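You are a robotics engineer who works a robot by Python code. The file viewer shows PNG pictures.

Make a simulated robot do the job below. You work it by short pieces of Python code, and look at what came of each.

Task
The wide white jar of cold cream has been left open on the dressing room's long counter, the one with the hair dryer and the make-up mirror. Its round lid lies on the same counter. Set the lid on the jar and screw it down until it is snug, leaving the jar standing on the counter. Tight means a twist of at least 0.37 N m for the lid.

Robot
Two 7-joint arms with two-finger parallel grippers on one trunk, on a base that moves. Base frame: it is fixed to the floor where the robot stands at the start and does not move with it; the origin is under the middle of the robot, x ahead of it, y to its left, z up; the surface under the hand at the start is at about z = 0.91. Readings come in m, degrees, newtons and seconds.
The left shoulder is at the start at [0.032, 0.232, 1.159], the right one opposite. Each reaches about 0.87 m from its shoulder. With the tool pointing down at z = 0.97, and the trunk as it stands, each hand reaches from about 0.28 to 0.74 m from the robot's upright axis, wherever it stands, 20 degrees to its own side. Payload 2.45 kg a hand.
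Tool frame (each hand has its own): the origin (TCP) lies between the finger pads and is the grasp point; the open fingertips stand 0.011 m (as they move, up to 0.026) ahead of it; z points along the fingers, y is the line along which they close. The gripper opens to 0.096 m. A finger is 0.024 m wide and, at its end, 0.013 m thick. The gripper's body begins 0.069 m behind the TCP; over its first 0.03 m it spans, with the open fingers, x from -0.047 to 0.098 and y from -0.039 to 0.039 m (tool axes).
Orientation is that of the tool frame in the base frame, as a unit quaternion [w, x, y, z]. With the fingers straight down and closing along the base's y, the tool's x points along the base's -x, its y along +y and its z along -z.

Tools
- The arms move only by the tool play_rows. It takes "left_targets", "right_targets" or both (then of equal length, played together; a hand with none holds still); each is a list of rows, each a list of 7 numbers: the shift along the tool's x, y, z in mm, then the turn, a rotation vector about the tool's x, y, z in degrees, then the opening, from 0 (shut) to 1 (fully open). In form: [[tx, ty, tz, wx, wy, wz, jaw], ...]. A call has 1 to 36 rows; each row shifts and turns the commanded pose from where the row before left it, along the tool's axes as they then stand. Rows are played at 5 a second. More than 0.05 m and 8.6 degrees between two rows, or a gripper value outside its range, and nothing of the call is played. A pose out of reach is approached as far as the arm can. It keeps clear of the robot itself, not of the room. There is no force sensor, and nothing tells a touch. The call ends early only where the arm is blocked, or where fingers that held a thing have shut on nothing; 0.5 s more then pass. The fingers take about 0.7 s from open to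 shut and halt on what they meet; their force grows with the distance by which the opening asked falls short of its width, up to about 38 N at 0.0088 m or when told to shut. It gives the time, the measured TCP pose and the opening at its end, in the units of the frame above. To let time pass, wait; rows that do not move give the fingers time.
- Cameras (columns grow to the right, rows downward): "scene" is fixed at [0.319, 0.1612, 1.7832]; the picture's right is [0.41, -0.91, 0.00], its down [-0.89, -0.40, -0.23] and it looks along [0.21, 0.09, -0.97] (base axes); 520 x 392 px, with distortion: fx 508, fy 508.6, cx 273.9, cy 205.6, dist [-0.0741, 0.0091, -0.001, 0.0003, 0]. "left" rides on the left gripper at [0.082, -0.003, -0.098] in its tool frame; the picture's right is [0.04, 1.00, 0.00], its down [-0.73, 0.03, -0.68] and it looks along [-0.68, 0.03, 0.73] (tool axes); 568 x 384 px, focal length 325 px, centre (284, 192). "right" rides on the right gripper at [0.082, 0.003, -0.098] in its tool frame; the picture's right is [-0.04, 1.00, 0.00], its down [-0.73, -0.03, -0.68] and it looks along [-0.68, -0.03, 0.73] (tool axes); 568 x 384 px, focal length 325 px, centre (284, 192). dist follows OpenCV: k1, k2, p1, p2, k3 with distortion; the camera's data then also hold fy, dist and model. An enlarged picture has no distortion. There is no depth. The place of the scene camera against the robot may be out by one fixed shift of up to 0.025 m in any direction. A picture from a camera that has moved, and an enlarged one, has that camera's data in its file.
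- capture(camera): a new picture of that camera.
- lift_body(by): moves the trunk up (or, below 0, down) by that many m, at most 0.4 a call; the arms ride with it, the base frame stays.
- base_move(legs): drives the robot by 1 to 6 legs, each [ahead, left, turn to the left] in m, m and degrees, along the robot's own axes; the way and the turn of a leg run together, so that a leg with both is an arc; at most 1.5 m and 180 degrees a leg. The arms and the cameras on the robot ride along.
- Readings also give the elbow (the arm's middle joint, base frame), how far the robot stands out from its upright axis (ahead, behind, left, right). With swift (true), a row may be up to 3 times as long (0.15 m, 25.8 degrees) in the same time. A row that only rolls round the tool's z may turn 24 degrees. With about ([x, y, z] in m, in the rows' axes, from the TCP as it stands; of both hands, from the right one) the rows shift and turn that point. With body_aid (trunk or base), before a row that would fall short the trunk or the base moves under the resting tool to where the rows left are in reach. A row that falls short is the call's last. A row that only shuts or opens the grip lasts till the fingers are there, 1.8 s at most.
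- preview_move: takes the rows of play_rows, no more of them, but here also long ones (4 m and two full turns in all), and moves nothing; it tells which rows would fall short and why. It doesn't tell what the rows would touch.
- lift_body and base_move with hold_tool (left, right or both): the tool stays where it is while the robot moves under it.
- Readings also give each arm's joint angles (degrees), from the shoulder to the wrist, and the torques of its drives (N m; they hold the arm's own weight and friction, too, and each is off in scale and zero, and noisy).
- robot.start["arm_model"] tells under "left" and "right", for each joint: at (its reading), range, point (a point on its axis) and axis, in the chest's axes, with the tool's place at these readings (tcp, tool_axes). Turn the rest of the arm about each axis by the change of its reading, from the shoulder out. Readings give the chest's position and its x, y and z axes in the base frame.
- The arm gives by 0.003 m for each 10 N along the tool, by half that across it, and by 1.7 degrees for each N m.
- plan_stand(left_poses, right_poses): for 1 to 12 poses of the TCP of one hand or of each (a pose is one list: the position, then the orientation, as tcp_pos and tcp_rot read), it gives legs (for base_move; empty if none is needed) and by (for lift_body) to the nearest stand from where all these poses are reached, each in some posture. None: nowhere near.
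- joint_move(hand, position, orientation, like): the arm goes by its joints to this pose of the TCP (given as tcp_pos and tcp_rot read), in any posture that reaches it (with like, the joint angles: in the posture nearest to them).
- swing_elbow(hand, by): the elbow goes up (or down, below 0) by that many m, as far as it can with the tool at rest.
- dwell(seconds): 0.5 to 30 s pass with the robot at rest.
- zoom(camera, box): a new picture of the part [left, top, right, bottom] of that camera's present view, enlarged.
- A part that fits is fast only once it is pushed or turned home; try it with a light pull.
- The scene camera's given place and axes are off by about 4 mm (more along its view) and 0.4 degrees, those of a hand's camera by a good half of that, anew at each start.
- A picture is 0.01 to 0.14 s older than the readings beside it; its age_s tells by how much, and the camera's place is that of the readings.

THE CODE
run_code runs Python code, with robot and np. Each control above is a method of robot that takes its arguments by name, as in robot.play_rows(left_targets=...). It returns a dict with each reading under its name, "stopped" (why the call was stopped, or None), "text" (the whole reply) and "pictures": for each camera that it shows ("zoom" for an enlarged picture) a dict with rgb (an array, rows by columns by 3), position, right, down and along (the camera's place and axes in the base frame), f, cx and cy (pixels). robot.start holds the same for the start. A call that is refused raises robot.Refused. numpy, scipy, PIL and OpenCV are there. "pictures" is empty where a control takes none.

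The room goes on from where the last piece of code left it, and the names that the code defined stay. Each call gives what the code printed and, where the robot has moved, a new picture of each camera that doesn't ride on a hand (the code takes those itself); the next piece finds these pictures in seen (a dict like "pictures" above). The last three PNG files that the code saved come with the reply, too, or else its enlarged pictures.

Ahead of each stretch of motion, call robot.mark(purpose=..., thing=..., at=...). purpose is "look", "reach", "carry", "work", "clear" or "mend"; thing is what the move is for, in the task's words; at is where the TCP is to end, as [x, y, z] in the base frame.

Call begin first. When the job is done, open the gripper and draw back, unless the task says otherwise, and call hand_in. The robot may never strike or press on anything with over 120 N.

Request:
begin()

```text
The code runs in /workdir/runs/start0.
t: 0.0
left_tcp_pos: [0.2035, 0.2393, 1.2154]
left_tcp_rot: [-0.001, -0.001, 1.0, -0.001]
left_opening: 0.0961
left_joint angles: [11.2, 126.3, 43.0, 134.1, -29.4, 93.2, -121.6]
left_joint torques: [3.54, 6.66, 4.72, -6.45, 0.02, 0.03, -0.1]
left_elbow: [0.0217, 0.4957, 1.3802]
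right_tcp_pos: [0.4529, 0.0279, 1.16]
right_tcp_rot: [0.0, 0.001, 1.0, 0.0]
right_opening: 0.096
right_joint angles: [115.4, 10.8, -83.7, 83.7, -69.1, 102.2, -103.7]
right_joint torques: [19.02, 2.75, 7.9, -4.56, -0.16, -0.14, -0.1]
right_elbow: [0.3471, -0.2673, 1.2903]
trunk travel left (down, up): [-0.327, 0.24]
robot x, y, heading: [0.0008, -0.0027, -0.1]
stands out: [0.499, 0.276, 0.576, 0.33]
chest position: [0.0153, 0.0029, 1.1582]
chest axes: [[0.9983, -0.0001, -0.0584], [0.0, 1.0, -0.0019], [0.0584, 0.0019, 0.9983]]
at 0 s; pictures: scene
```

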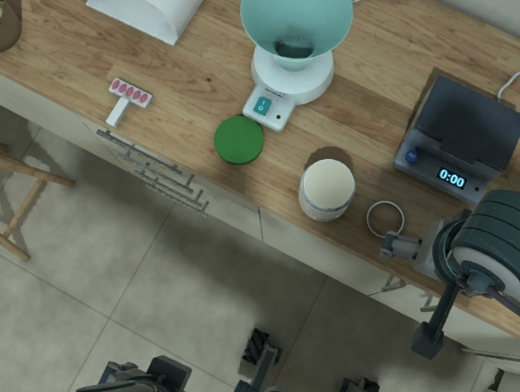

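```python
from PIL import Image
import json
print({k:v for k,v in robot.start.items() if k not in('pictures','text')})
print(robot.start['pictures'].keys())
def save(p,n,s=1):
    im=Image.fromarray(np.asarray(p['rgb']).astype(np.uint8))
    if s!=1: im=im.resize((int(im.width*s),int(im.height*s)),Image.LANCZOS)
    im.save(n)
r=robot.capture(camera='scene'); S=r['pictures']['scene']; save(S,'s.png',2)
print({k:v for k,v in S.items() if k!='rgb'})
r=robot.capture(camera='left'); L0=r['pictures']['left']; save(L0,'l.png',2)
print({k:v for k,v in L0.items() if k!='rgb'})
r=robot.capture(camera='right'); R0=r['pictures']['right']; save(R0,'r.png',2)
print({k:v for k,v in R0.items() if k!='rgb'})
```

```text
{'stopped': None, 't': 0.0, 'left_tcp_pos': [0.2035, 0.2393, 1.2154], 'left_tcp_rot': [-0.001, -0.001, 1.0, -0.001], 'left_opening': 0.0961, 'left_joint angles': [11.2, 126.3, 43.0, 134.1, -29.4, 93.2, -121.6], 'left_joint torques': [3.54, 6.66, 4.72, -6.45, 0.02, 0.03, -0.1], 'left_elbow': [0.0217, 0.4957, 1.3802], 'right_tcp_pos': [0.4529, 0.0279, 1.16], 'right_tcp_rot': [0.0, 0.001, 1.0, 0.0], 'right_opening': 0.096, 'right_joint angles': [115.4, 10.8, -83.7, 83.7, -69.1, 102.2, -103.7], 'right_joint torques': [19.02, 2.75, 7.9, -4.56, -0.16, -0.14, -0.1], 'right_elbow': [0.3471, -0.2673, 1.2903], 'trunk travel left (down, up)': [-0.327, 0.24], 'robot x, y, heading': [0.0008, -0.0027, -0.1], 'stands out': [0.499, 0.276, 0.576, 0.33], 'chest position': [0.0153, 0.0029, 1.1582], 'chest axes': [[0.9983, -0.0001, -0.0584], [0.0, 1.0, -0.0019], [0.0584, 0.0019, 0.9983]], 'arm_model': {'left': {'at': [11.22, 126.28, 42.98, 134.12, -29.42, 93.21, -121.56], 'range': [[-66.0, 170.0], [-23.0, 147.0], [-147.0, 147.0], [2.0, 144.0], [-164.0, 164.0], [-115.0, 115.0], [-172.0, 172.0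]], 'point': [[0.0164, 0.1592, 0.0014], [0.0164, 0.2302, 0.0015], [0.0044, 0.3131, 0.0614], [-0.0052, 0.4942, 0.2219], [0.0577, 0.4169, 0.2577], [0.1694, 0.2336, 0.276], [0.1727, 0.2338, 0.2211]], 'axis': [[0.0001, -1.0, -0.0019], [0.9803, -0.0003, 0.1976], [0.117, -0.805, -0.5816], [0.7847, 0.4339, -0.4426], [-0.5184, 0.8509, -0.0851], [0.8504, 0.5234, 0.0529], [-0.0603, -0.0028, 0.9982]], 'slides': [False, False, False, False, False, False, False], 'tcp': [0.1818, 0.2342, 0.0698], 'tool_axes': [[-0.9982, 0.0, -0.0603], [-0.0002, 1.0, 0.0028], [0.0603, 0.0028, -0.9982]]}, 'right': {'at': [115.39, 10.85, -83.71, 83.69, -69.12, 102.16, -103.69], 'range': [[-66.0, 170.0], [-23.0, 147.0], [-147.0, 147.0], [2.0, 144.0], [-164.0, 164.0], [-115.0, 115.0], [-172.0, 172.0]], 'point': [[0.0165, -0.1636, 0.0008], [0.0165, -0.2346, 0.0007], [0.1077, -0.254, 0.0443], [0.3242, -0.2697, 0.1515], [0.3727, -0.1824, 0.1867], [0.4197, 0.022, 0.2356], [0.423, 0.0222, 0.1807]], 'axis': [[0.0001, -1.0, -0.0019], [0.4316, 0.0017, -0.9021], [0.886, -0.1889, 0.4235], [-0.4475, -0.1092, 0.8876], [0.2181, 0.9492, 0.2268], [-0.9698, 0.2368, -0.0584], [0.0608, 0.0027, -0.9981]], 'slides': [False, False, False, False, False, False, False], 'tcp': [0.4323, 0.0226, 0.0294], 'tool_axes': [[-0.9982, 0.0001, -0.0608], [-0.0001, 1.0, 0.0027], [0.0608, 0.0027, -0.9981]]}}}
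dict_keys(['scene', 'right', 'left'])
{'position': array([0.319 , 0.1612, 1.7832]), 'right': array([ 0.4058, -0.914 ,  0.    ]), 'down': array([-0.8898, -0.395 , -0.2287]), 'along': array([ 0.209 ,  0.0928, -0.9735]), 'f': 508.0, 'cx': 273.9, 'cy': 205.6, 'fy': 508.6, 'dist': array([-0.0741,  0.0091, -0.001 ,  0.0003,  0.    ]), 'model': 'radial', 'age_s': 0.098}
{'position': array([0.1232, 0.2348, 1.3128]), 'right': array([-4.100e-02,  9.992e-01, -8.000e-04]), 'down': array([0.7341, 0.0307, 0.6784]), 'along': array([ 0.6779,  0.0272, -0.7347]), 'f': 325.1, 'cx': 284.0, 'cy': 192.0, 'age_s': 0.02}
{'position': array([0.3706, 0.0308, 1.2581]), 'right': array([ 0.0389,  0.9992, -0.0016]), 'down': array([ 0.7339, -0.0275,  0.6786]), 'along': array([ 0.6781, -0.0276, -0.7345]), 'f': 325.1, 'cx': 284.0, 'cy': 192.0, 'age_s': 0.042}
at 0 s; pictures: s.png, l.png, r.png
```

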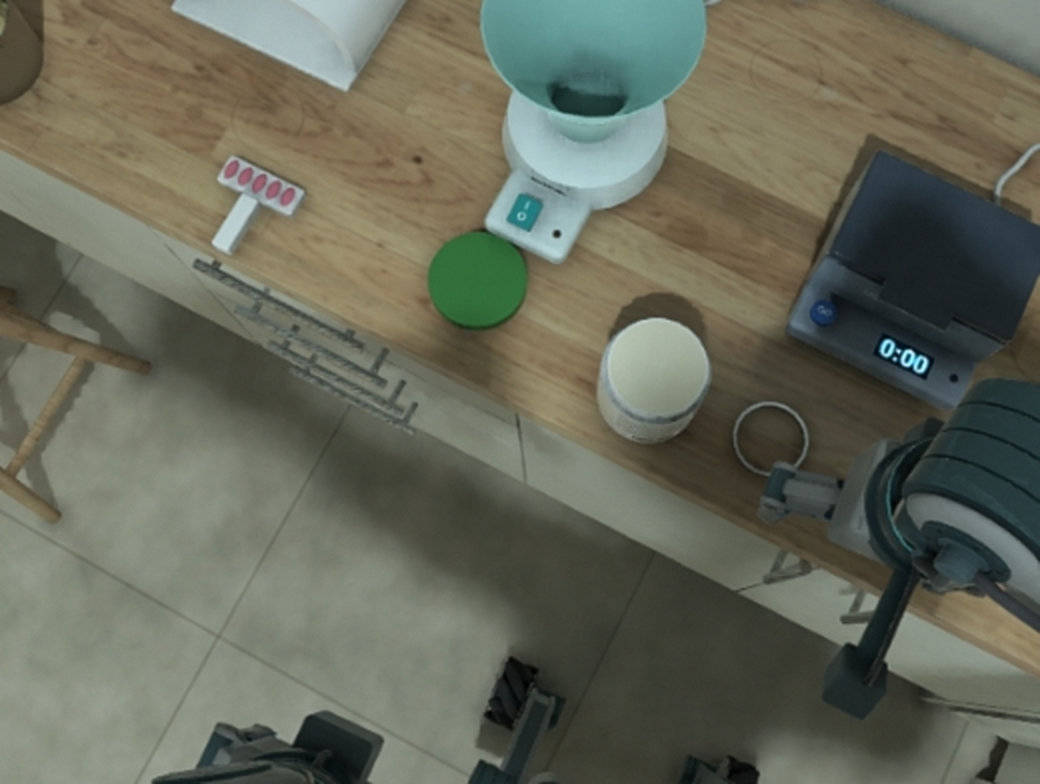

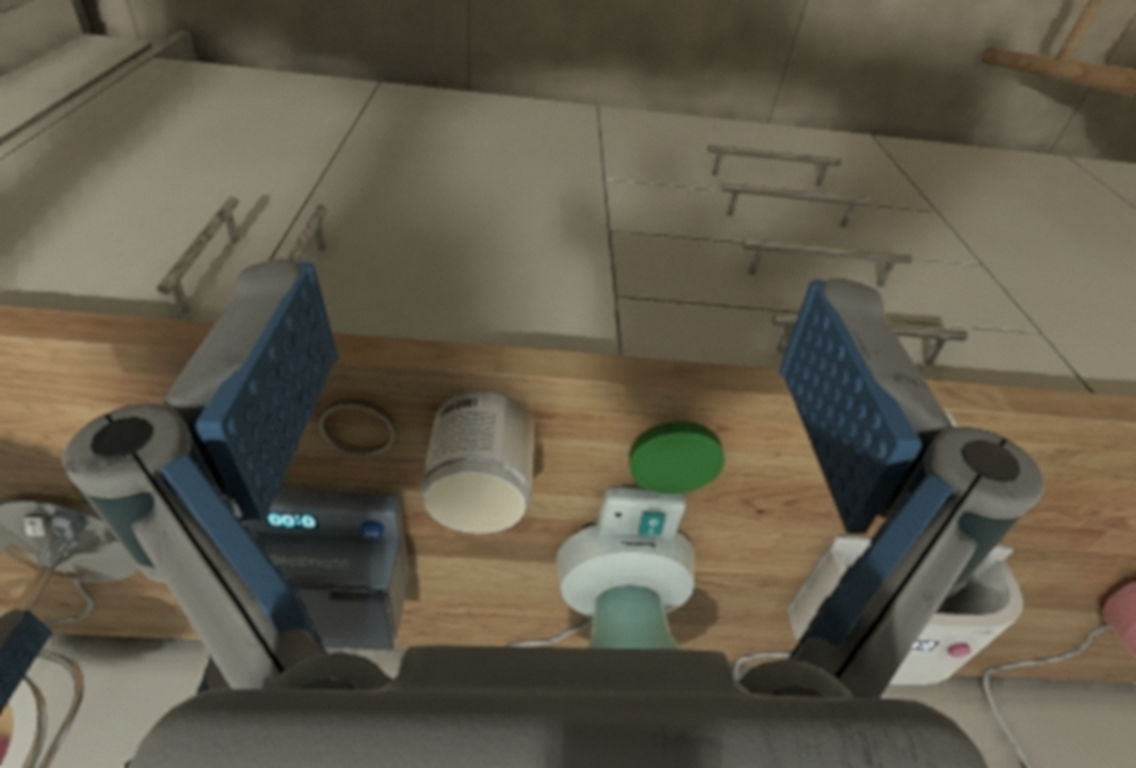

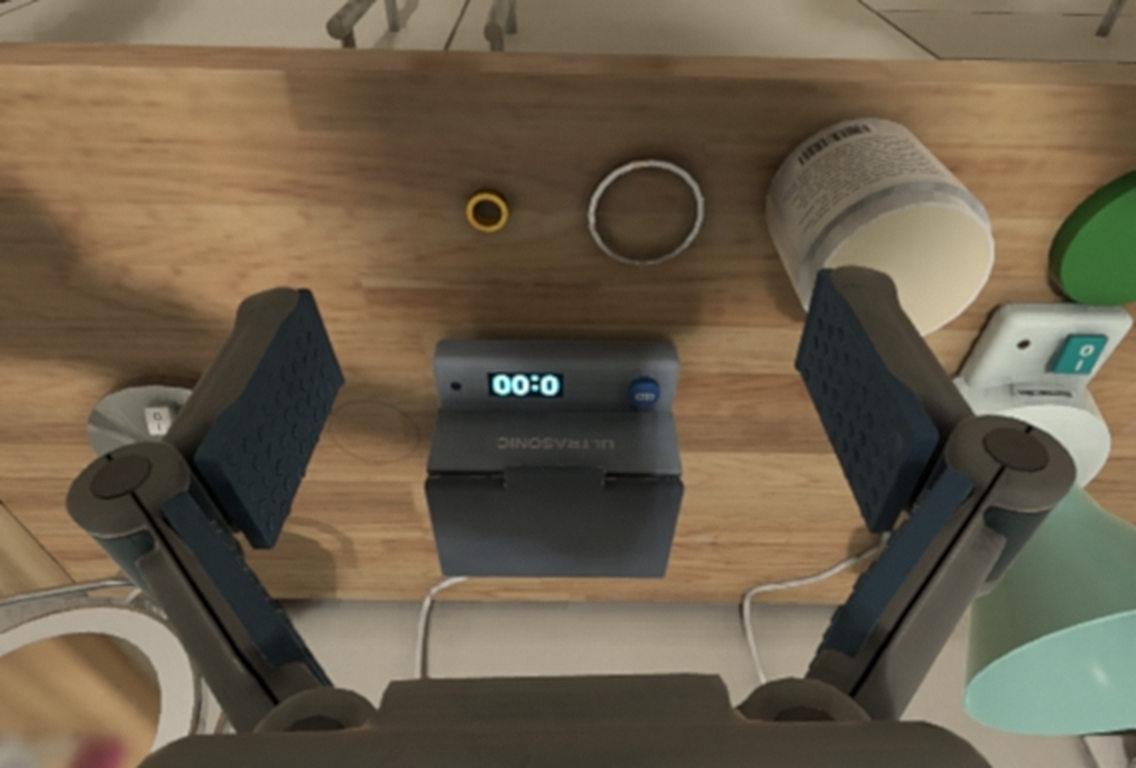

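```python
def zoom(cam,box,n):
    r=robot.zoom(camera=cam,box=box); p=r['pictures']['zoom']; save(p,n); print(n,p['rgb'].shape,{k:v for k,v in p.items() if k!='rgb'}); return p
ZS=zoom('scene',[195,85,375,235],'zs.png')
ZL=zoom('left',[200,180,380,300],'zl.png')
ZR=zoom('right',[370,40,568,200],'zr.png')
```

```text
zs.png (392, 520, 3) {'position': array([0.319 , 0.1612, 1.7832]), 'right': array([ 0.4058, -0.914 ,  0.    ]), 'down': array([-0.8898, -0.395 , -0.2287]), 'along': array([ 0.209 ,  0.0928, -0.9735]), 'f': 1320.4, 'cx': 230.9, 'cy': 315.0, 'age_s': 0.098}
zl.png (384, 568, 3) {'position': array([0.1232, 0.2348, 1.3128]), 'right': array([-4.100e-02,  9.992e-01, -8.000e-04]), 'down': array([0.7341, 0.0307, 0.6784]), 'along': array([ 0.6779,  0.0272, -0.7347]), 'f': 1025.9, 'cx': 265.1, 'cy': 40.5, 'age_s': 0.02}
zr.png (384, 568, 3) {'position': array([0.3706, 0.0308, 1.2581]), 'right': array([ 0.0389,  0.9992, -0.0016]), 'down': array([ 0.7339, -0.0275,  0.6786]), 'along': array([ 0.6781, -0.0276, -0.7345]), 'f': 780.3, 'cx': -113.6, 'cy': 364.8, 'age_s': 0.042}
at 0 s; pictures: zs.png, zl.png, zr.png
```

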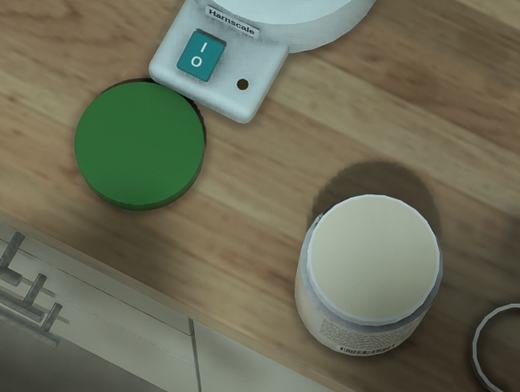

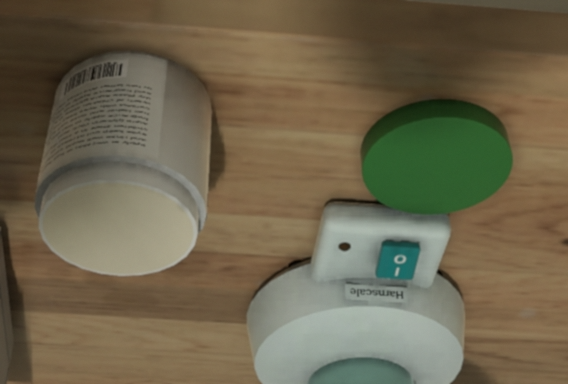

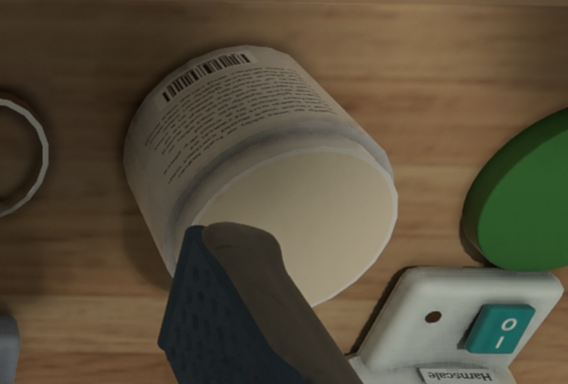

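```python
def zoom(cam,box,n,s=2):
    r=robot.zoom(camera=cam,box=box); p=r['pictures']['zoom']; save(p,n,s); print(n,p['rgb'].shape,{k:v for k,v in p.items() if k in('f','cx','cy')}); return p
JS=zoom('scene',[282,150,372,228],'js.png')
JL=zoom('left',[185,188,295,273],'jl.png')
JR=zoom('right',[360,50,530,175],'jr.png')
```

```text
js.png (392, 520, 3) {'f': 2545.8, 'cx': -7.1, 'cy': 279.2}
jl.png (384, 568, 3) {'f': 1468.7, 'cx': 482.8, 'cy': 18.1}
jr.png (384, 568, 3) {'f': 998.7, 'cx': -210.6, 'cy': 436.2}
at 0 s; pictures: js.png, jl.png, jr.png
```

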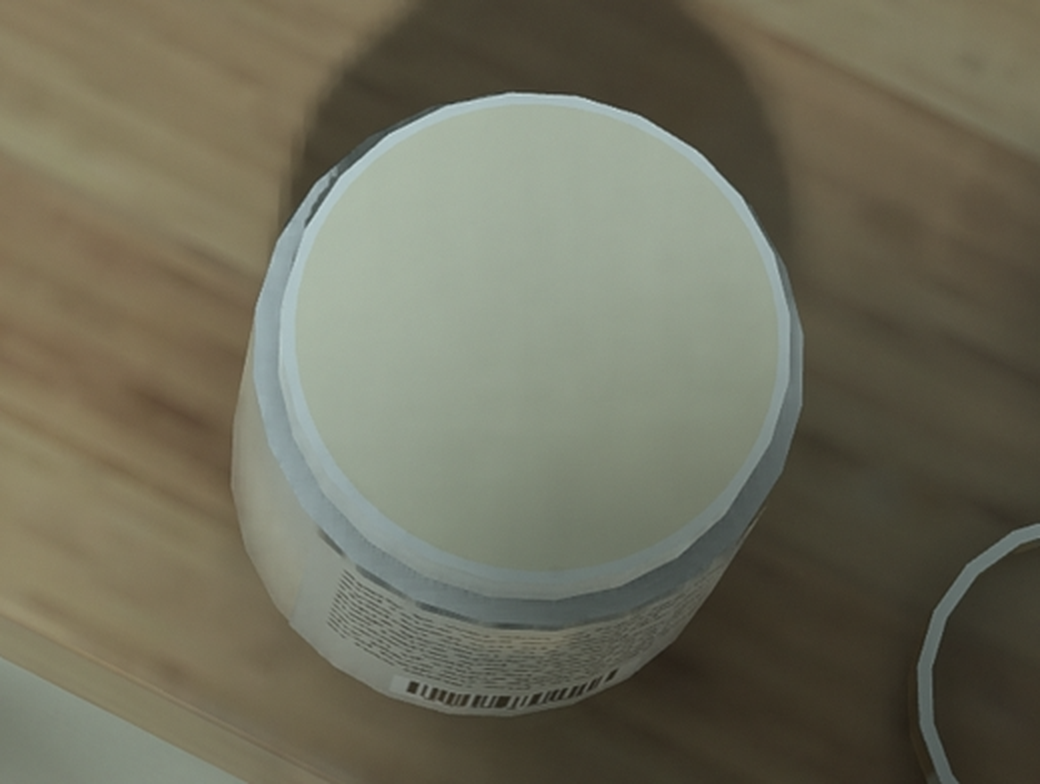

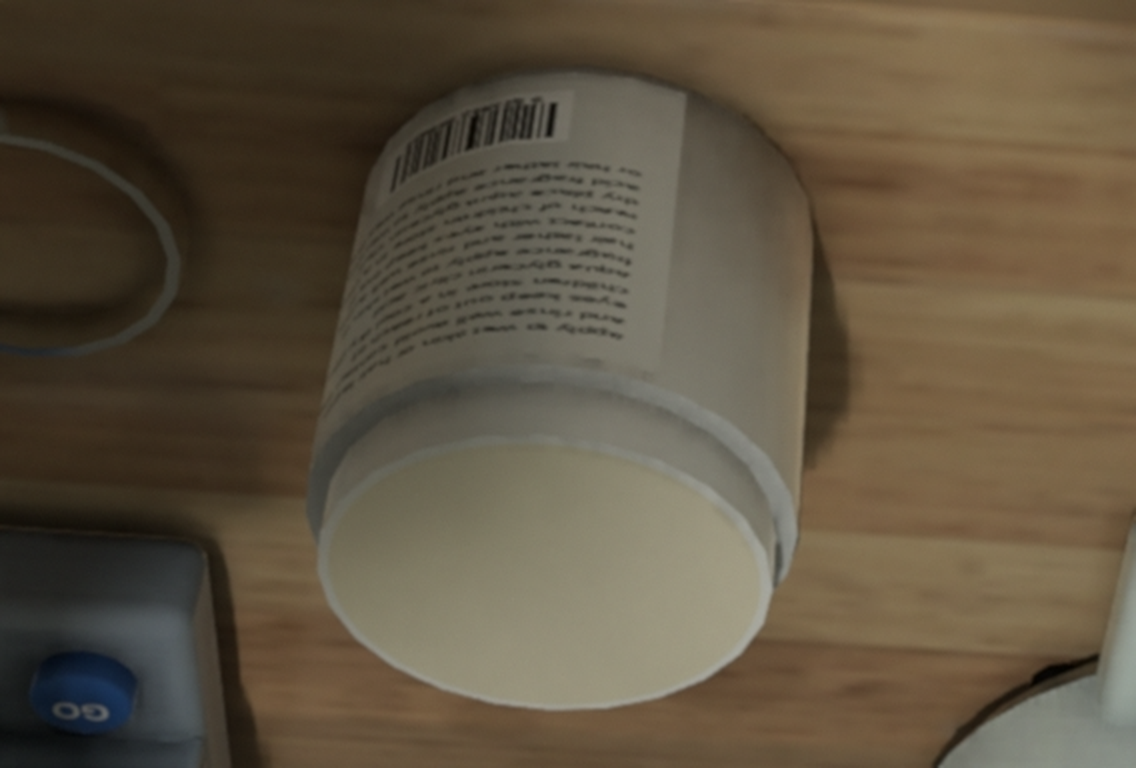

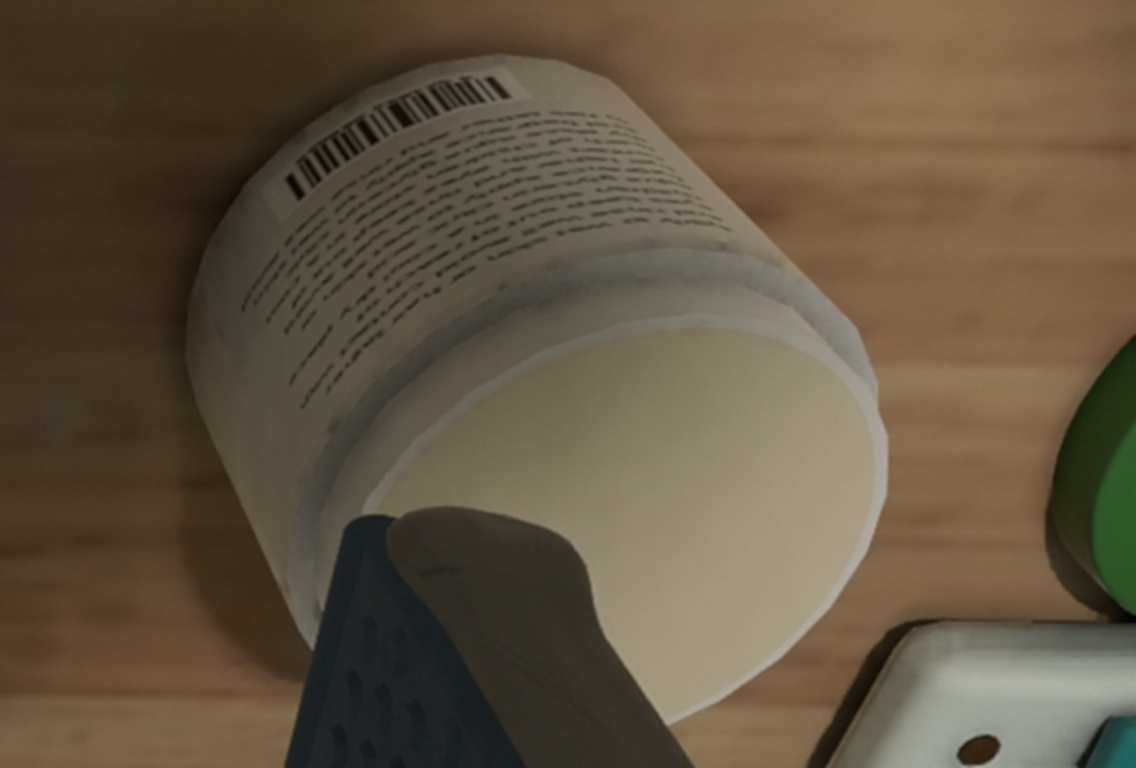

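```python
DS=zoom('scene',[197,105,284,171],'ds.png')
DL=zoom('left',[291,200,386,264],'dl.png')
DR=zoom('right',[440,75,568,165],'dr.png')
```

```text
ds.png (392, 520, 3) {'f': 2997.5, 'cx': 458.0, 'cy': 595.3}
dl.png (384, 568, 3) {'f': 1943.8, 'cx': -41.9, 'cy': -47.2}
dr.png (384, 568, 3) {'f': 1387.1, 'cx': -643.7, 'cy': 499.2}
at 0 s; pictures: ds.png, dl.png, dr.png
```

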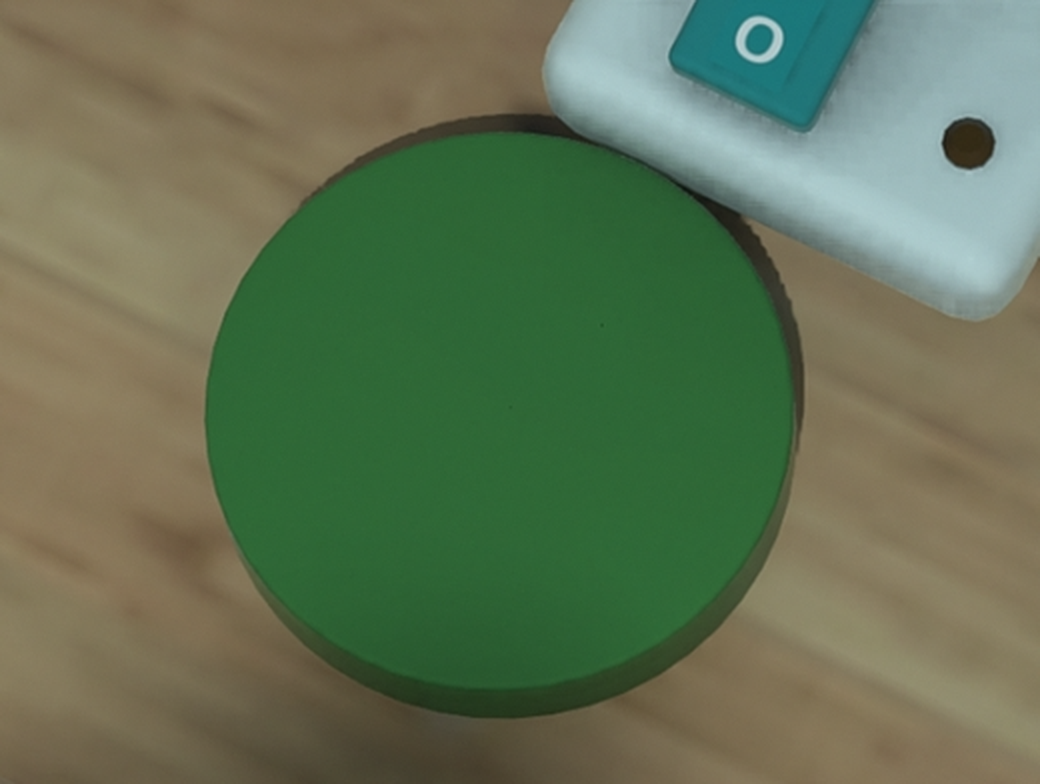

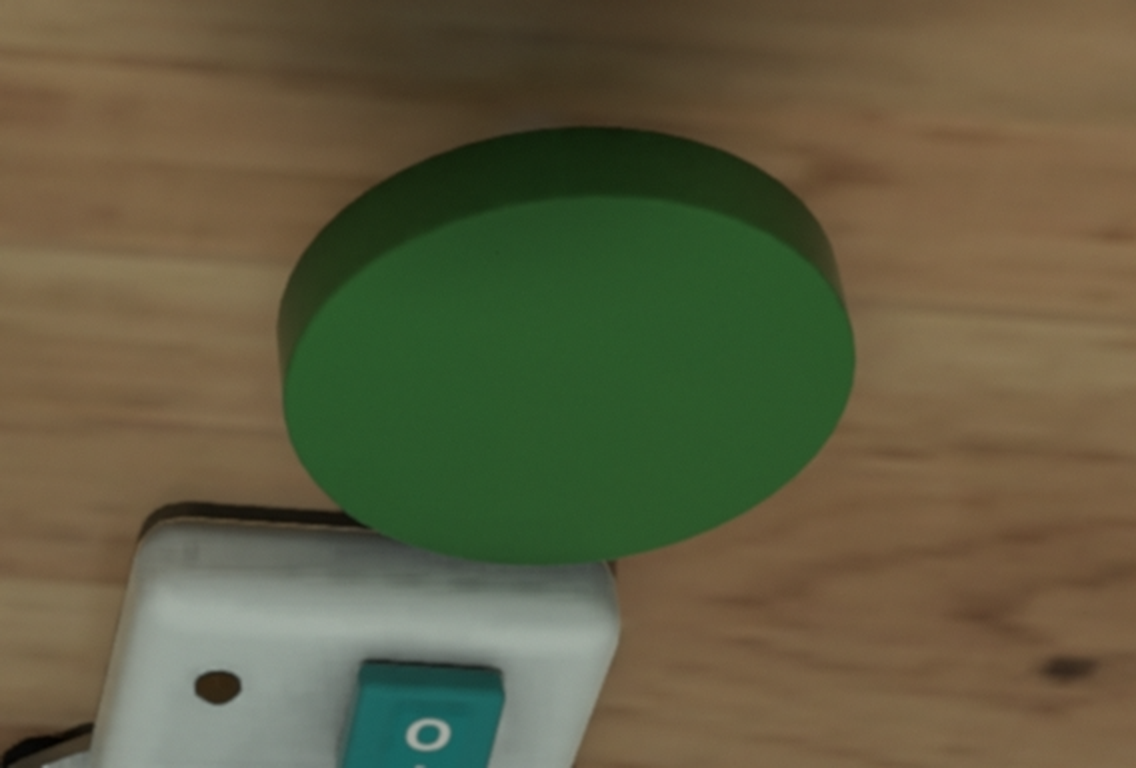

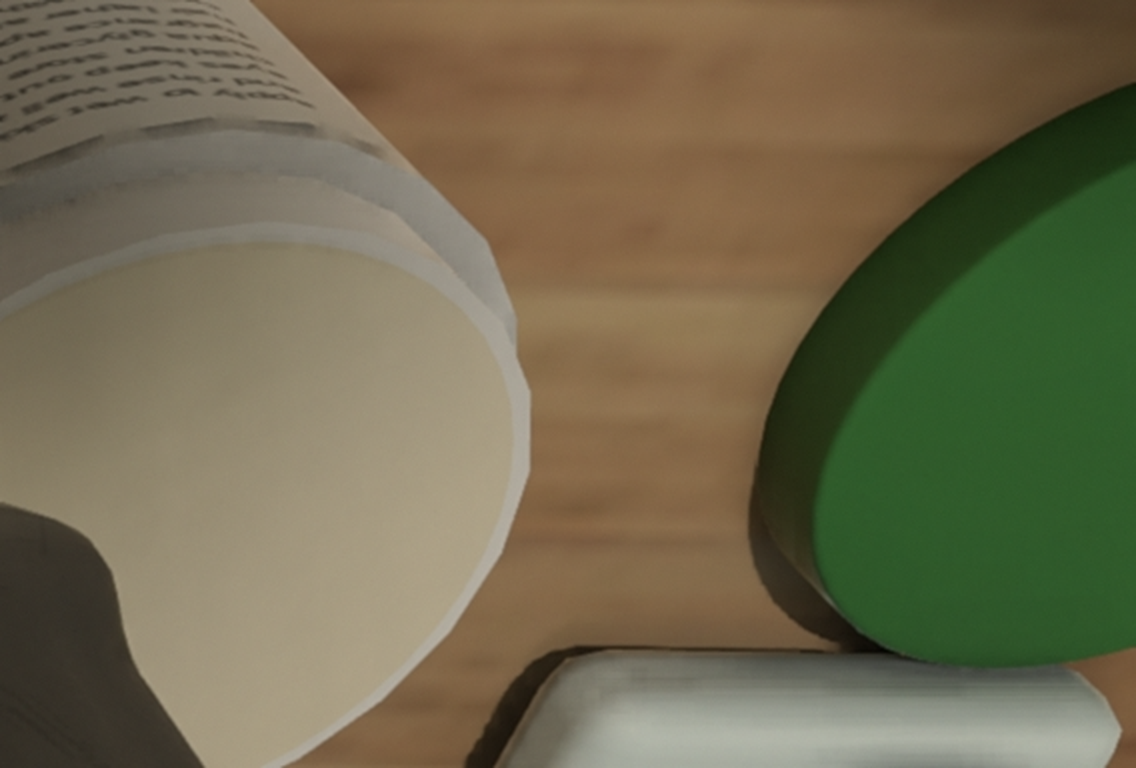

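```python
from scipy.optimize import least_squares
from scipy.spatial.transform import Rotation as Rot
import cv2
def ray(p,u,v,s=2):
    u=(u+.5)/s-.5; v=(v+.5)/s-.5
    if 'dist' in p:
        K=np.array([[p['f'],0,p['cx']],[0,p['fy'],p['cy']],[0,0,1]])
        x,y=cv2.undistortPoints(np.array([[[u,v]]],float),K,np.array(p['dist'])).ravel()
    else: x,y=(u-p['cx'])/p['f'],(v-p['cy'])/p['f']
    d=p['along']+x*p['right']+y*p['down']; return d/np.linalg.norm(d)
def onz(p,u,v,z,s=2,off=0):
    d=ray(p,u,v,s); o=p['position']+off; return o+d*(z-o[2])/d[2]
def proj(p,X,s=2,off=0):
    d=np.atleast_2d(X)-p['position']-off
    z=d@p['along']; return (np.c_[p['cx']+p['f']*(d@p['right'])/z,p['cy']+p['f']*(d@p['down'])/z]+.5)*s-.5
obs={
'top':[(JS,[(515,93),(580,97),(645,116),(700,152),(747,199),(778,256),(791,320),(787,386),(766,449),(730,503),(280,355),(284,290),(305,228),(341,174),(391,131),(450,104)]),
       (JL,[(318,560),(329,606),(360,648),(410,682),(477,703),(550,711),(620,706),(685,688),(735,658),(765,620),(775,578),(540,436),(470,438),(610,446),(680,470)]),
       (JR,[(888,438),(886,493),(868,551),(833,608),(783,660),(722,700),(672,722),(872,392),(838,352),(785,325),(720,314),(640,318),(560,343),(480,385),(415,441),(365,503)])],
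'bot':[(JS,[(232,488),(252,560),(290,622),(340,670),(410,704),(480,716),(555,708),(620,681)]),
       (JL,[(570,71),(500,78),(440,98),(395,132),(640,77),(705,97),(760,130),(795,170)]),
       (JR,[(500,55),(440,62),(375,85),(305,128),(245,183),(205,247),(187,310),(560,60),(608,78)])],
'sh':[(JS,[(254,380),(256,308),(278,240),(803,340),(802,405),(780,480),(272,452),(310,520),(365,575),(430,610),(500,626),(575,625)]),
      (JL,[(308,500),(314,465),(797,530),(790,490),(760,447),(700,403),(620,373),(540,363),(450,372)]),
      (JR,[(857,330),(878,385),(820,290),(770,260),(690,246),(600,255),(290,590),(292,530),(320,460)])],
'lt':[(DS,[(205,415),(222,325),(270,240),(345,172),(430,140),(510,131),(600,147),(690,195),(760,280),(793,400),(775,505),(715,597),(620,666),(500,689),(385,667),(290,604),(230,520)]),
      (DL,[(284,400),(300,460),(350,515),(440,552),(540,565),(650,552),(750,515),(825,448),(855,360),(825,280),(740,220),(610,195),(480,210),(370,263),(305,332)]),
      (DR,[(814,520),(824,590),(865,636),(930,661),(1000,667),(1080,660),(830,440),(880,350),(960,272),(1060,198)])],
'lb':[(DS,[(500,718),(400,703),(320,660),(262,600),(600,700),(690,650),(755,575)]),
      (DL,[(590,126),(480,140),(380,187),(310,250),(282,305),(690,140),(770,180),(820,235)]),
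      (DR,[(1130,86),(1030,133),(930,200),(840,290),(780,385),(760,460)])]}
def res(x,verbose=False):
    jx,jy,z0,zt,zs,rn,rb,lx,ly,lh,rl=x[:11]; off=x[11:14]
    M={'top':(jx,jy,zt,rn),'bot':(jx,jy,z0,rb),'sh':(jx,jy,zs,rb),'lt':(lx,ly,z0+lh,rl),'lb':(lx,ly,z0,rl)}
    out=[]
    for k,L in obs.items():
        cx,cy,z,r=M[k]
        for i,(p,pts) in enumerate(L):
            o=[off,x[14:17],x[17:20]][i]
            e=[np.hypot(*(onz(p,u,v,z,off=o)[:2]-[cx,cy]))-r for u,v in pts]
            if verbose: print(k,i,np.round(np.array(e)*1e3,1))
            out+=e
    return np.r_[out,off*0.02,x[14:20]*0.2]*1e3
x0=np.r_[.46,.12,.91,.99,.98,.04,.044,.48,.29,.015,.043,np.zeros(9)]
f=least_squares(res,x0); print(np.round(f.x,4)); res(f.x,True);
```

```text
[ 2.3030e-01  1.1170e-01  1.2879e+00  1.2886e+00  1.2883e+00  1.6080e-01
  1.6080e-01  2.3000e-01  1.1160e-01  4.0000e-04  1.6150e-01  5.1700e-02
  2.7300e-02 -4.9210e-01  1.0000e-04 -1.0000e-04 -2.2000e-02 -6.0000e-04
 -1.0000e-04  2.6900e-02]
top 0 [ 0.2  0.1  0.1  0.1  0.1  0.1  0.  -0.  -0.  -0.1  0.   0.1  0.1  0.1
  0.1  0.1]
top 1 [-0.2 -0.2 -0.3 -0.3 -0.2 -0.2 -0.1  0.   0.1  0.2  0.3  0.2  0.1  0.3
  0.3]
top 2 [ 0.2  0.1 -0.  -0.2 -0.3 -0.5 -0.6  0.2  0.2  0.2  0.2  0.1 -0.  -0.1
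 -0.3 -0.5]
bot 0 [ 0.1  0.  -0.  -0.1 -0.1 -0.1 -0.1 -0.1]
bot 1 [ 0.1 -0.  -0.1 -0.2  0.1  0.2  0.2  0.2]
bot 2 [ 0.3  0.3  0.2  0.1  0.  -0.1 -0.2  0.4  0.4]
sh 0 [ 0.   0.   0.1  0.  -0.  -0.1 -0.  -0.1 -0.1 -0.1 -0.2 -0.2]
sh 1 [-0.4 -0.4  0.   0.1  0.1  0.1  0.1  0.  -0.1]
sh 2 [ 0.2  0.2  0.3  0.3  0.2  0.1 -0.7 -0.6 -0.4]
lt 0 [ 0.   0.   0.1  0.1  0.1  0.1  0.1  0.1  0.  -0.  -0.1 -0.1 -0.1 -0.2
 -0.1 -0.1 -0.1]
lt 1 [-0.2 -0.2 -0.3 -0.2 -0.1 -0.   0.1  0.2  0.3  0.3  0.3  0.2  0.1 -0.
 -0.1]
lt 2 [-0.2 -0.2 -0.3 -0.2 -0.2 -0.1 -0.1  0.   0.2  0.3]
lb 0 [-0. -0.  0.  0. -0. -0.  0.]
lb 1 [ 0.1 -0.  -0.2 -0.3 -0.4  0.1  0.2  0.2]
lb 2 [ 0.4  0.3  0.2  0.1 -0.  -0.1]
at 0 s; pictures: none, as the robot has not moved
```

```python
th=np.linspace(0,2*np.pi,721)
def circ(cx,cy,z,r): return np.c_[cx+r*np.cos(th),cy+r*np.sin(th),np.full_like(th,z)]
def pixres(p,pts,C,off=0,s=2):
    P=proj(p,C,s,off).astype(np.float32).reshape(-1,1,2)
    P=proj(p,C,s,off); out=[]
    for q in pts:
        i=np.argmin(((P[:-1]-q)**2).sum(1)); t=P[i+1]-P[i]; t/=np.linalg.norm(t)
        d=np.array(q)-P[i]; out.append((t[0]*d[1]-t[1]*d[0])/s/p['f']*1e3)
    return out  # mrad
def res(x,verbose=False):
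    jx,jy,z0,zt,zs,rn,rb,lx,ly,lh,rl=x[:11]; off=x[11:14]
    M={'top':(jx,jy,zt,rn),'bot':(jx,jy,z0,rb),'sh':(jx,jy,zs,rb),'lt':(lx,ly,z0+lh,rl),'lb':(lx,ly,z0,rl)}
    out=[]
    for k,L in obs.items():
        C=circ(*M[k])
        for i,(p,pts) in enumerate(L):
            o=[off,x[14:17],x[17:20]][i]
            e=pixres(p,pts,C,o)
            if verbose: print(k,i,np.round(np.array(e),1))
            out+=e
    return np.r_[out,off/0.015,x[14:20]/0.003]
f=least_squares(res,x0,x_scale=0.01,diff_step=None); print(np.round(f.x,4)); res(f.x,True);
fit0=f.x.copy()
```

```text
[-3.4818e+00 -1.1911e+00  8.6810e-01  9.7010e-01  9.6640e-01  4.2832e+00
  4.2557e+00  5.8410e-01  3.4870e-01  5.9800e-02  3.6700e-02  3.6400e-02
  2.7600e-02 -1.4120e-01 -6.6000e-03 -7.4000e-03  3.0000e-03  5.4000e-03
  5.5000e-03  2.8000e-03]
top 0 [ 32.4  32.6  29.9  24.   15.6   5.   -7.3 -20.3 -33.  -44.2 -22.6  -9.8
   2.7  13.7  22.9  29.3]
top 1 [-19.5  -3.4  12.5  26.9  37.9  44.9  47.6  45.4  38.5  27.7  14.3 -47.8
 -51.4 -40.1 -27.9]
top 2 [  3.4  29.4  54.6  76.9  94.6 105.5 109.  -21.  -45.1 -65.7 -80.4 -89.5
 -88.9 -80.1 -61.9 -39. ]
bot 0 [ 21.6   7.7  -3.9 -12.3 -17.9 -19.2 -16.2  -9.8]
bot 1 [-11.9 -14.6 -12.   -3.8  -4.9   6.4  21.5  37.3]
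bot 2 [-17.5 -23.8 -23.6 -14.5   1.8  25.7  52.6  -5.1  11.5]
sh 0 [ 11.5  25.6  39.2  28.3  15.6   0.6  -2.4 -15.2 -25.  -30.8 -32.8 -31.5]
sh 1 [ -3.5 -14.9  37.6  23.8   7.5 -11.2 -26.5 -34.9 -37.6]
sh 2 [ 22.   51.4  -2.8 -24.7 -43.2 -52.3  62.5  34.    4.6]
lt 0 [ 0.2 -1.9 -3.4 -3.9 -4.7 -4.7 -4.2 -3.  -1.3  1.5  3.8  5.3  6.8  6.4
  5.5  3.8  2.1]
lt 1 [16.3  9.8  1.8 -4.6 -6.2 -5.7 -2.5  3.9 14.  20.4 22.9 23.5 23.8 22.5
 20.2]
lt 2 [-14.8  -1.8   8.1  14.7  19.2  23.9 -15.9 -12.2 -10.1  -4.8]
lb 0 [-12.   -8.9  -4.6   0.1 -12.6 -10.3  -5.8]
lb 1 [-29.8 -30.7 -17.5   6.2  20.8 -16.1   5.9  23.2]
lb 2 [  7.9 -23.  -37.4 -29.1  -4.2  21.1]
at 0 s; pictures: none, as the robot has not moved
```

```python
def cfit(P):
    P=np.array(P)[:,:2]; A=np.c_[2*P,np.ones(len(P))]; s=np.linalg.lstsq(A,(P**2).sum(1),rcond=None)[0]
    r=np.sqrt(s[2]+s[0]**2+s[1]**2); return np.array([s[0],s[1],r,np.std(np.hypot(*(P-s[:2]).T))])
for k,zs in (('top',[.97,.99,1.01]),('bot',[.89,.91,.93]),('lt',[.9,.925,.95])):
    for z in zs:
        print(k,z,[np.round(cfit([onz(p,u,v,z) for u,v in pts]),4) for p,pts in obs[k]])
```

```text
top 0.97 [array([5.655e-01, 1.709e-01, 4.240e-02, 2.000e-04]), array([5.847e-01, 1.725e-01, 4.350e-02, 5.000e-04]), array([5.692e-01, 1.981e-01, 4.470e-02, 3.000e-04])]
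top 0.99 [array([5.594e-01, 1.706e-01, 4.140e-02, 2.000e-04]), array([5.578e-01, 1.761e-01, 4.100e-02, 5.000e-04]), array([5.554e-01, 1.865e-01, 4.160e-02, 3.000e-04])]
top 1.01 [array([5.534e-01, 1.704e-01, 4.030e-02, 2.000e-04]), array([5.308e-01, 1.797e-01, 3.850e-02, 5.000e-04]), array([5.416e-01, 1.748e-01, 3.850e-02, 2.000e-04])]
bot 0.89 [array([5.628e-01, 1.708e-01, 4.580e-02, 1.000e-04]), array([5.735e-01, 1.744e-01, 4.800e-02, 2.000e-04]), array([5.621e-01, 1.914e-01, 4.790e-02, 2.000e-04])]
bot 0.91 [array([5.573e-01, 1.705e-01, 4.470e-02, 1.000e-04]), array([5.522e-01, 1.773e-01, 4.580e-02, 2.000e-04]), array([5.517e-01, 1.827e-01, 4.530e-02, 2.000e-04])]
bot 0.93 [array([5.518e-01, 1.703e-01, 4.370e-02, 1.000e-04]), array([5.309e-01, 1.802e-01, 4.350e-02, 2.000e-04]), array([5.413e-01, 1.739e-01, 4.270e-02, 1.000e-04])]
lt 0.9 [array([5.972e-01, 3.559e-01, 4.600e-02, 3.000e-04]), array([6.070e-01, 3.609e-01, 4.640e-02, 3.000e-04]), array([5.956e-01, 3.823e-01, 4.790e-02, 3.000e-04])]
lt 0.925 [array([5.894e-01, 3.504e-01, 4.470e-02, 3.000e-04]), array([5.777e-01, 3.533e-01, 4.360e-02, 3.000e-04]), array([5.799e-01, 3.578e-01, 4.460e-02, 3.000e-04])]
lt 0.95 [array([5.815e-01, 3.448e-01, 4.340e-02, 3.000e-04]), array([5.484e-01, 3.456e-01, 4.080e-02, 3.000e-04]), array([5.642e-01, 3.333e-01, 4.120e-02, 3.000e-04])]
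at 0 s; pictures: none, as the robot has not moved
```

```python
np.set_printoptions(suppress=True,precision=4,linewidth=160)
x0=np.r_[.546,.178,.916,1.0,.988,.04,.0445,.574,.352,.014,.0435,np.zeros(9)]
f=least_squares(res,x0,x_scale=0.01); print(np.round(f.x,4)); res(f.x,True);
fit0=f.x.copy()
```

```text
[ 0.5487  0.1792  0.9122  0.9986  0.9859  0.0401  0.0439  0.5797  0.3548  0.0129  0.0439 -0.0029  0.0088 -0.0191  0.0002  0.0014  0.0016 -0.0001 -0.0018
 -0.0008]
top 0 [-1.1 -1.  -0.6 -0.7 -0.2 -0.1 -0.4 -0.4 -0.2  0.1  0.3 -0.1 -0.4 -0.5 -0.6 -0.8]
top 1 [-0.3  0.   1.   1.4  0.4 -0.5 -1.  -1.1 -1.1 -0.6  0.7  0.1  0.6  0.   0.4]
top 2 [-0.2 -0.7  0.3  1.2  1.9  0.8 -0.7 -0.1  0.4  0.1 -0.3  0.5 -0.   0.2 -0.5  0.5]
bot 0 [-0.2 -0.5 -0.4 -0.1 -0.1 -0.2 -0.1 -0.1]
bot 1 [-2.  -1.4 -0.1  0.7 -1.5 -0.9 -0.3 -0.2]
bot 2 [-1.2 -1.  -1.1 -1.   0.7  1.2  1.2 -0.3  0.4]
sh 0 [-0.1 -0.2 -0.2 -0.3  0.   0.5  0.1  0.6  1.1  1.2  0.9  0.8]
sh 1 [-0.3  0.1 -0.3  0.2 -0.   0.   0.3  0.1 -0.1]
sh 2 [ 0.4  1.1 -0.2  0.9  0.4  0.1  0.6  0.1 -1.5]
lt 0 [-0.4 -0.4  0.   0.8  0.6  0.7  0.5  0.4 -0.1 -0.3 -0.4 -0.6 -0.3 -0.9 -1.2 -1.5 -1.2]
lt 1 [-0.8 -0.9 -0.4 -0.9 -0.4 -0.   0.9  0.4 -0.2 -0.2  0.  -0.   0.3 -0.3 -0.9]
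lt 2 [-1.6 -0.1  0.4  0.  -0.   0.7  0.   1.8  0.5  0.6]
lb 0 [-0.5 -0.2 -0.2 -0.2 -0.7 -0.7 -0.7]
lb 1 [ 1.3  1.3 -0.1 -0.5 -0.6  1.  -0.2 -0.9]
lb 2 [0.7 0.9 1.2 0.7 0.5 0.2]
at 0 s; pictures: none, as the robot has not moved
```

```python
offS=fit0[11:14]
print('edge scene',[onz(JS,u,v,.912,off=offS) for u,v in[(0,622),(330,770)]], [onz(S,u,v,.912,off=offS) for u,v in[(10,140),(520,400),(1000,645)]])
print('edge right',[onz(R0,u,v,.912) for u,v in[(100,63),(600,75),(1000,86)]])
print('bangle',cfit([onz(R0,u,v,.915) for u,v in[(590,215),(650,161),(704,208),(643,264)]]))
print('steamer plate',[onz(S,u,v,.93,off=offS) for u,v in[(486,225),(560,262),(525,212)]])
for z in(1.05,1.1,1.15,1.2): print('cone',z,onz(S,540,105,z,off=offS),onz(S,590,118,z,off=offS),onz(S,670,95,z,off=offS),onz(S,706,20,z,off=offS),'|',onz(R0,966,690,z),onz(R0,1030,640,z),onz(R0,1130,612,z))
AM=robot.start['arm_model']
def fk(hand,q,st,pts=False):
    m=AM[hand]; R=np.eye(3); t=np.zeros(3); P=[]
    for i in range(7):
        a=np.array(m['axis'][i]); a/=np.linalg.norm(a); p=np.array(m['point'][i])
        P.append(R@p+t)
        Ri=Rot.from_rotvec(a*np.radians(q[i]-m['at'][i])).as_matrix()
        t=t+R@(p-Ri@p); R=R@Ri
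    C=np.array(st['chest axes']).T; c=np.array(st['chest position'])
    pos=C@(R@np.array(m['tcp'])+t)+c; Rt=C@R@np.array(m['tool_axes']).T
    if pts: return np.array([C@p+c for p in P]+[pos])
    return pos,Rt
def ik(hand,pos,R,q0,st,w=2e-4):
    rg=np.array(AM[hand]['range']); q0=np.array(q0,float)
    def r(q):
        p,Rt=fk(hand,q,st); return np.r_[(p-pos)*10,Rot.from_matrix(R.T@Rt).as_rotvec(),(q-q0)*w]
    f=least_squares(r,np.clip(q0,rg[:,0]+.1,rg[:,1]-.1),bounds=(rg[:,0],rg[:,1])); return f.x,np.abs(f.fun[:6]).max()
def q2R(q): return Rot.from_quat([q[1],q[2],q[3],q[0]]).as_matrix()
def R2q(R): x=Rot.from_matrix(R).as_quat(); return [float(x[3]),float(x[0]),float(x[1]),float(x[2])]
def Rdown(yaw): return Rot.from_euler('z',yaw,degrees=True).as_matrix()@np.diag([-1.,1,-1])
def Rside(h,tilt=0,up=True):
    z=np.array([np.cos(np.radians(h))*np.cos(np.radians(tilt)),np.sin(np.radians(h))*np.cos(np.radians(tilt)),-np.sin(np.radians(tilt))])
    y=np.array([np.sin(np.radians(h)),-np.cos(np.radians(h)),0])*(1 if up else -1)
    return np.c_[np.cross(y,z),y,z]
st=robot.start
print(fk('left',st['left_joint angles'],st)[0],fk('right',st['right_joint angles'],st)[0])
for up in(True,False):
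  for h in (0,15,30):
    for q7 in(-100,60):
        q0=list(st['right_joint angles']); q0[6]=q7
        q,e=ik('right',np.array([.549,.179,.95]),Rside(h,5,up),q0,st); print(up,h,np.round(q),round(e,3),fk('right',q,st,True)[3])
for P in([.58,.355,.925],[.549,.179,1.0]):
    q,e=ik('left',np.array(P),Rdown(0),st['left_joint angles'],st); print(np.round(q),round(e,3),fk('left',q,st,True)[3])
a=zoom('scene',[360,170,520,392],'g.png'); b=zoom('scene',[60,300,400,392],'g2.png')
```

```text
edge scene [array([0.4899, 0.2446, 0.912 ]), array([0.4891, 0.1828, 0.912 ])] [array([0.5331, 0.8232, 0.912 ]), array([0.4986, 0.2778, 0.912 ]), array([ 0.4693, -0.1733,  0.912 ])]
edge right [array([ 0.4636, -0.2069,  0.912 ]), array([0.4788, 0.0419, 0.912 ]), array([0.4919, 0.245 , 0.912 ])]
bangle [0.5559 0.0684 0.0327 0.0001]
steamer plate [array([0.6275, 0.3685, 0.93  ]), array([0.6221, 0.2947, 0.93  ]), array([0.6528, 0.3421, 0.93  ])]
cone 1.05 [0.6917 0.3438 1.05  ] [0.6972 0.3036 1.05  ] [0.7414 0.2542 1.05  ] [0.8162 0.2533 1.05  ] | [0.8934 0.3157 1.05  ] [0.8117 0.3285 1.05  ] [0.7749 0.3755 1.05  ]
cone 1.1 [0.6654 0.3317 1.1   ] [0.6705 0.2943 1.1   ] [0.7116 0.2483 1.1   ] [0.7812 0.2474 1.1   ] | [0.7678 0.2472 1.1   ] [0.7057 0.2569 1.1   ] [0.6778 0.2927 1.1   ]
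cone 1.15 [0.6391 0.3195 1.15  ] [0.6438 0.2849 1.15  ] [0.6818 0.2424 1.15  ] [0.7462 0.2416 1.15  ] | [0.6422 0.1788 1.15  ] [0.5997 0.1854 1.15  ] [0.5806 0.2099 1.15  ]
cone 1.2 [0.6128 0.3073 1.2   ] [0.6171 0.2756 1.2   ] [0.652  0.2365 1.2   ] [0.7111 0.2358 1.2   ] | [0.5166 0.1103 1.2   ] [0.4938 0.1139 1.2   ] [0.4835 0.127  1.2   ]
[0.2009 0.2371 1.2169] [0.4482 0.0258 1.1623]
True 0 [  27.  -23.  -51.   79.  -66.  -61. -117.] 0.0 [ 0.1715 -0.0757  0.8848]
True 0 [  95.  -22. -127.   79. -161.   92.  127.] 0.0 [ 0.3414 -0.0807  1.1521]
True 15 [  11.  -23.  -27.   89. -164.   12.  -32.] 0.314 [ 0.1034 -0.0848  0.8551]
True 15 [ 106.  -21. -137.   89. -164.   80.  140.] 0.001 [ 0.341  -0.0871  1.2046]
True 30 [  13.  -23.  -26.   93. -164.   25.  -30.] 0.14 [ 0.1134 -0.0852  0.8574]
True 30 [ 115.  -23. -143.   93. -164.   67.  148.] 0.114 [ 0.3277 -0.0808  1.2496]
False 0 [  97.  -23. -129.   79. -159.   91.  -51.] 0.0 [ 0.339  -0.0758  1.1587]
False 0 [  97.  -23. -129.   79. -159.   91.  -51.] 0.0 [ 0.339  -0.0758  1.1588]
False 15 [ 106.  -21. -137.   89. -164.   80.  -40.] 0.0 [ 0.341  -0.087   1.2045]
False 15 [ 107.  -23. -139.   89. -162.   79.  -38.] 0.0 [ 0.3362 -0.0793  1.211 ]
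False 30 [ 115.  -23. -143.   93. -164.   68.  -32.] 0.114 [ 0.3278 -0.0808  1.2495]
False 30 [ 44.   2. -68.  94. -28. -48.  64.] 0.0 [ 0.2665 -0.2183  0.9065]
[ -60.  144.   33.   75.  -54.   61. -162.] 0.0 [0.2996 0.4205 1.2672]
[ -66.  147.   66.   87.  -72.   79. -131.] 0.005 [0.3193 0.3967 1.2547]
g.png (392, 520, 3) {'f': 873.5, 'cx': 30.2, 'cy': 61.9}
g2.png (392, 520, 3) {'f': 760.6, 'cx': 328.3, 'cy': 70.4}
at 0 s; pictures: g.png, g2.png
```

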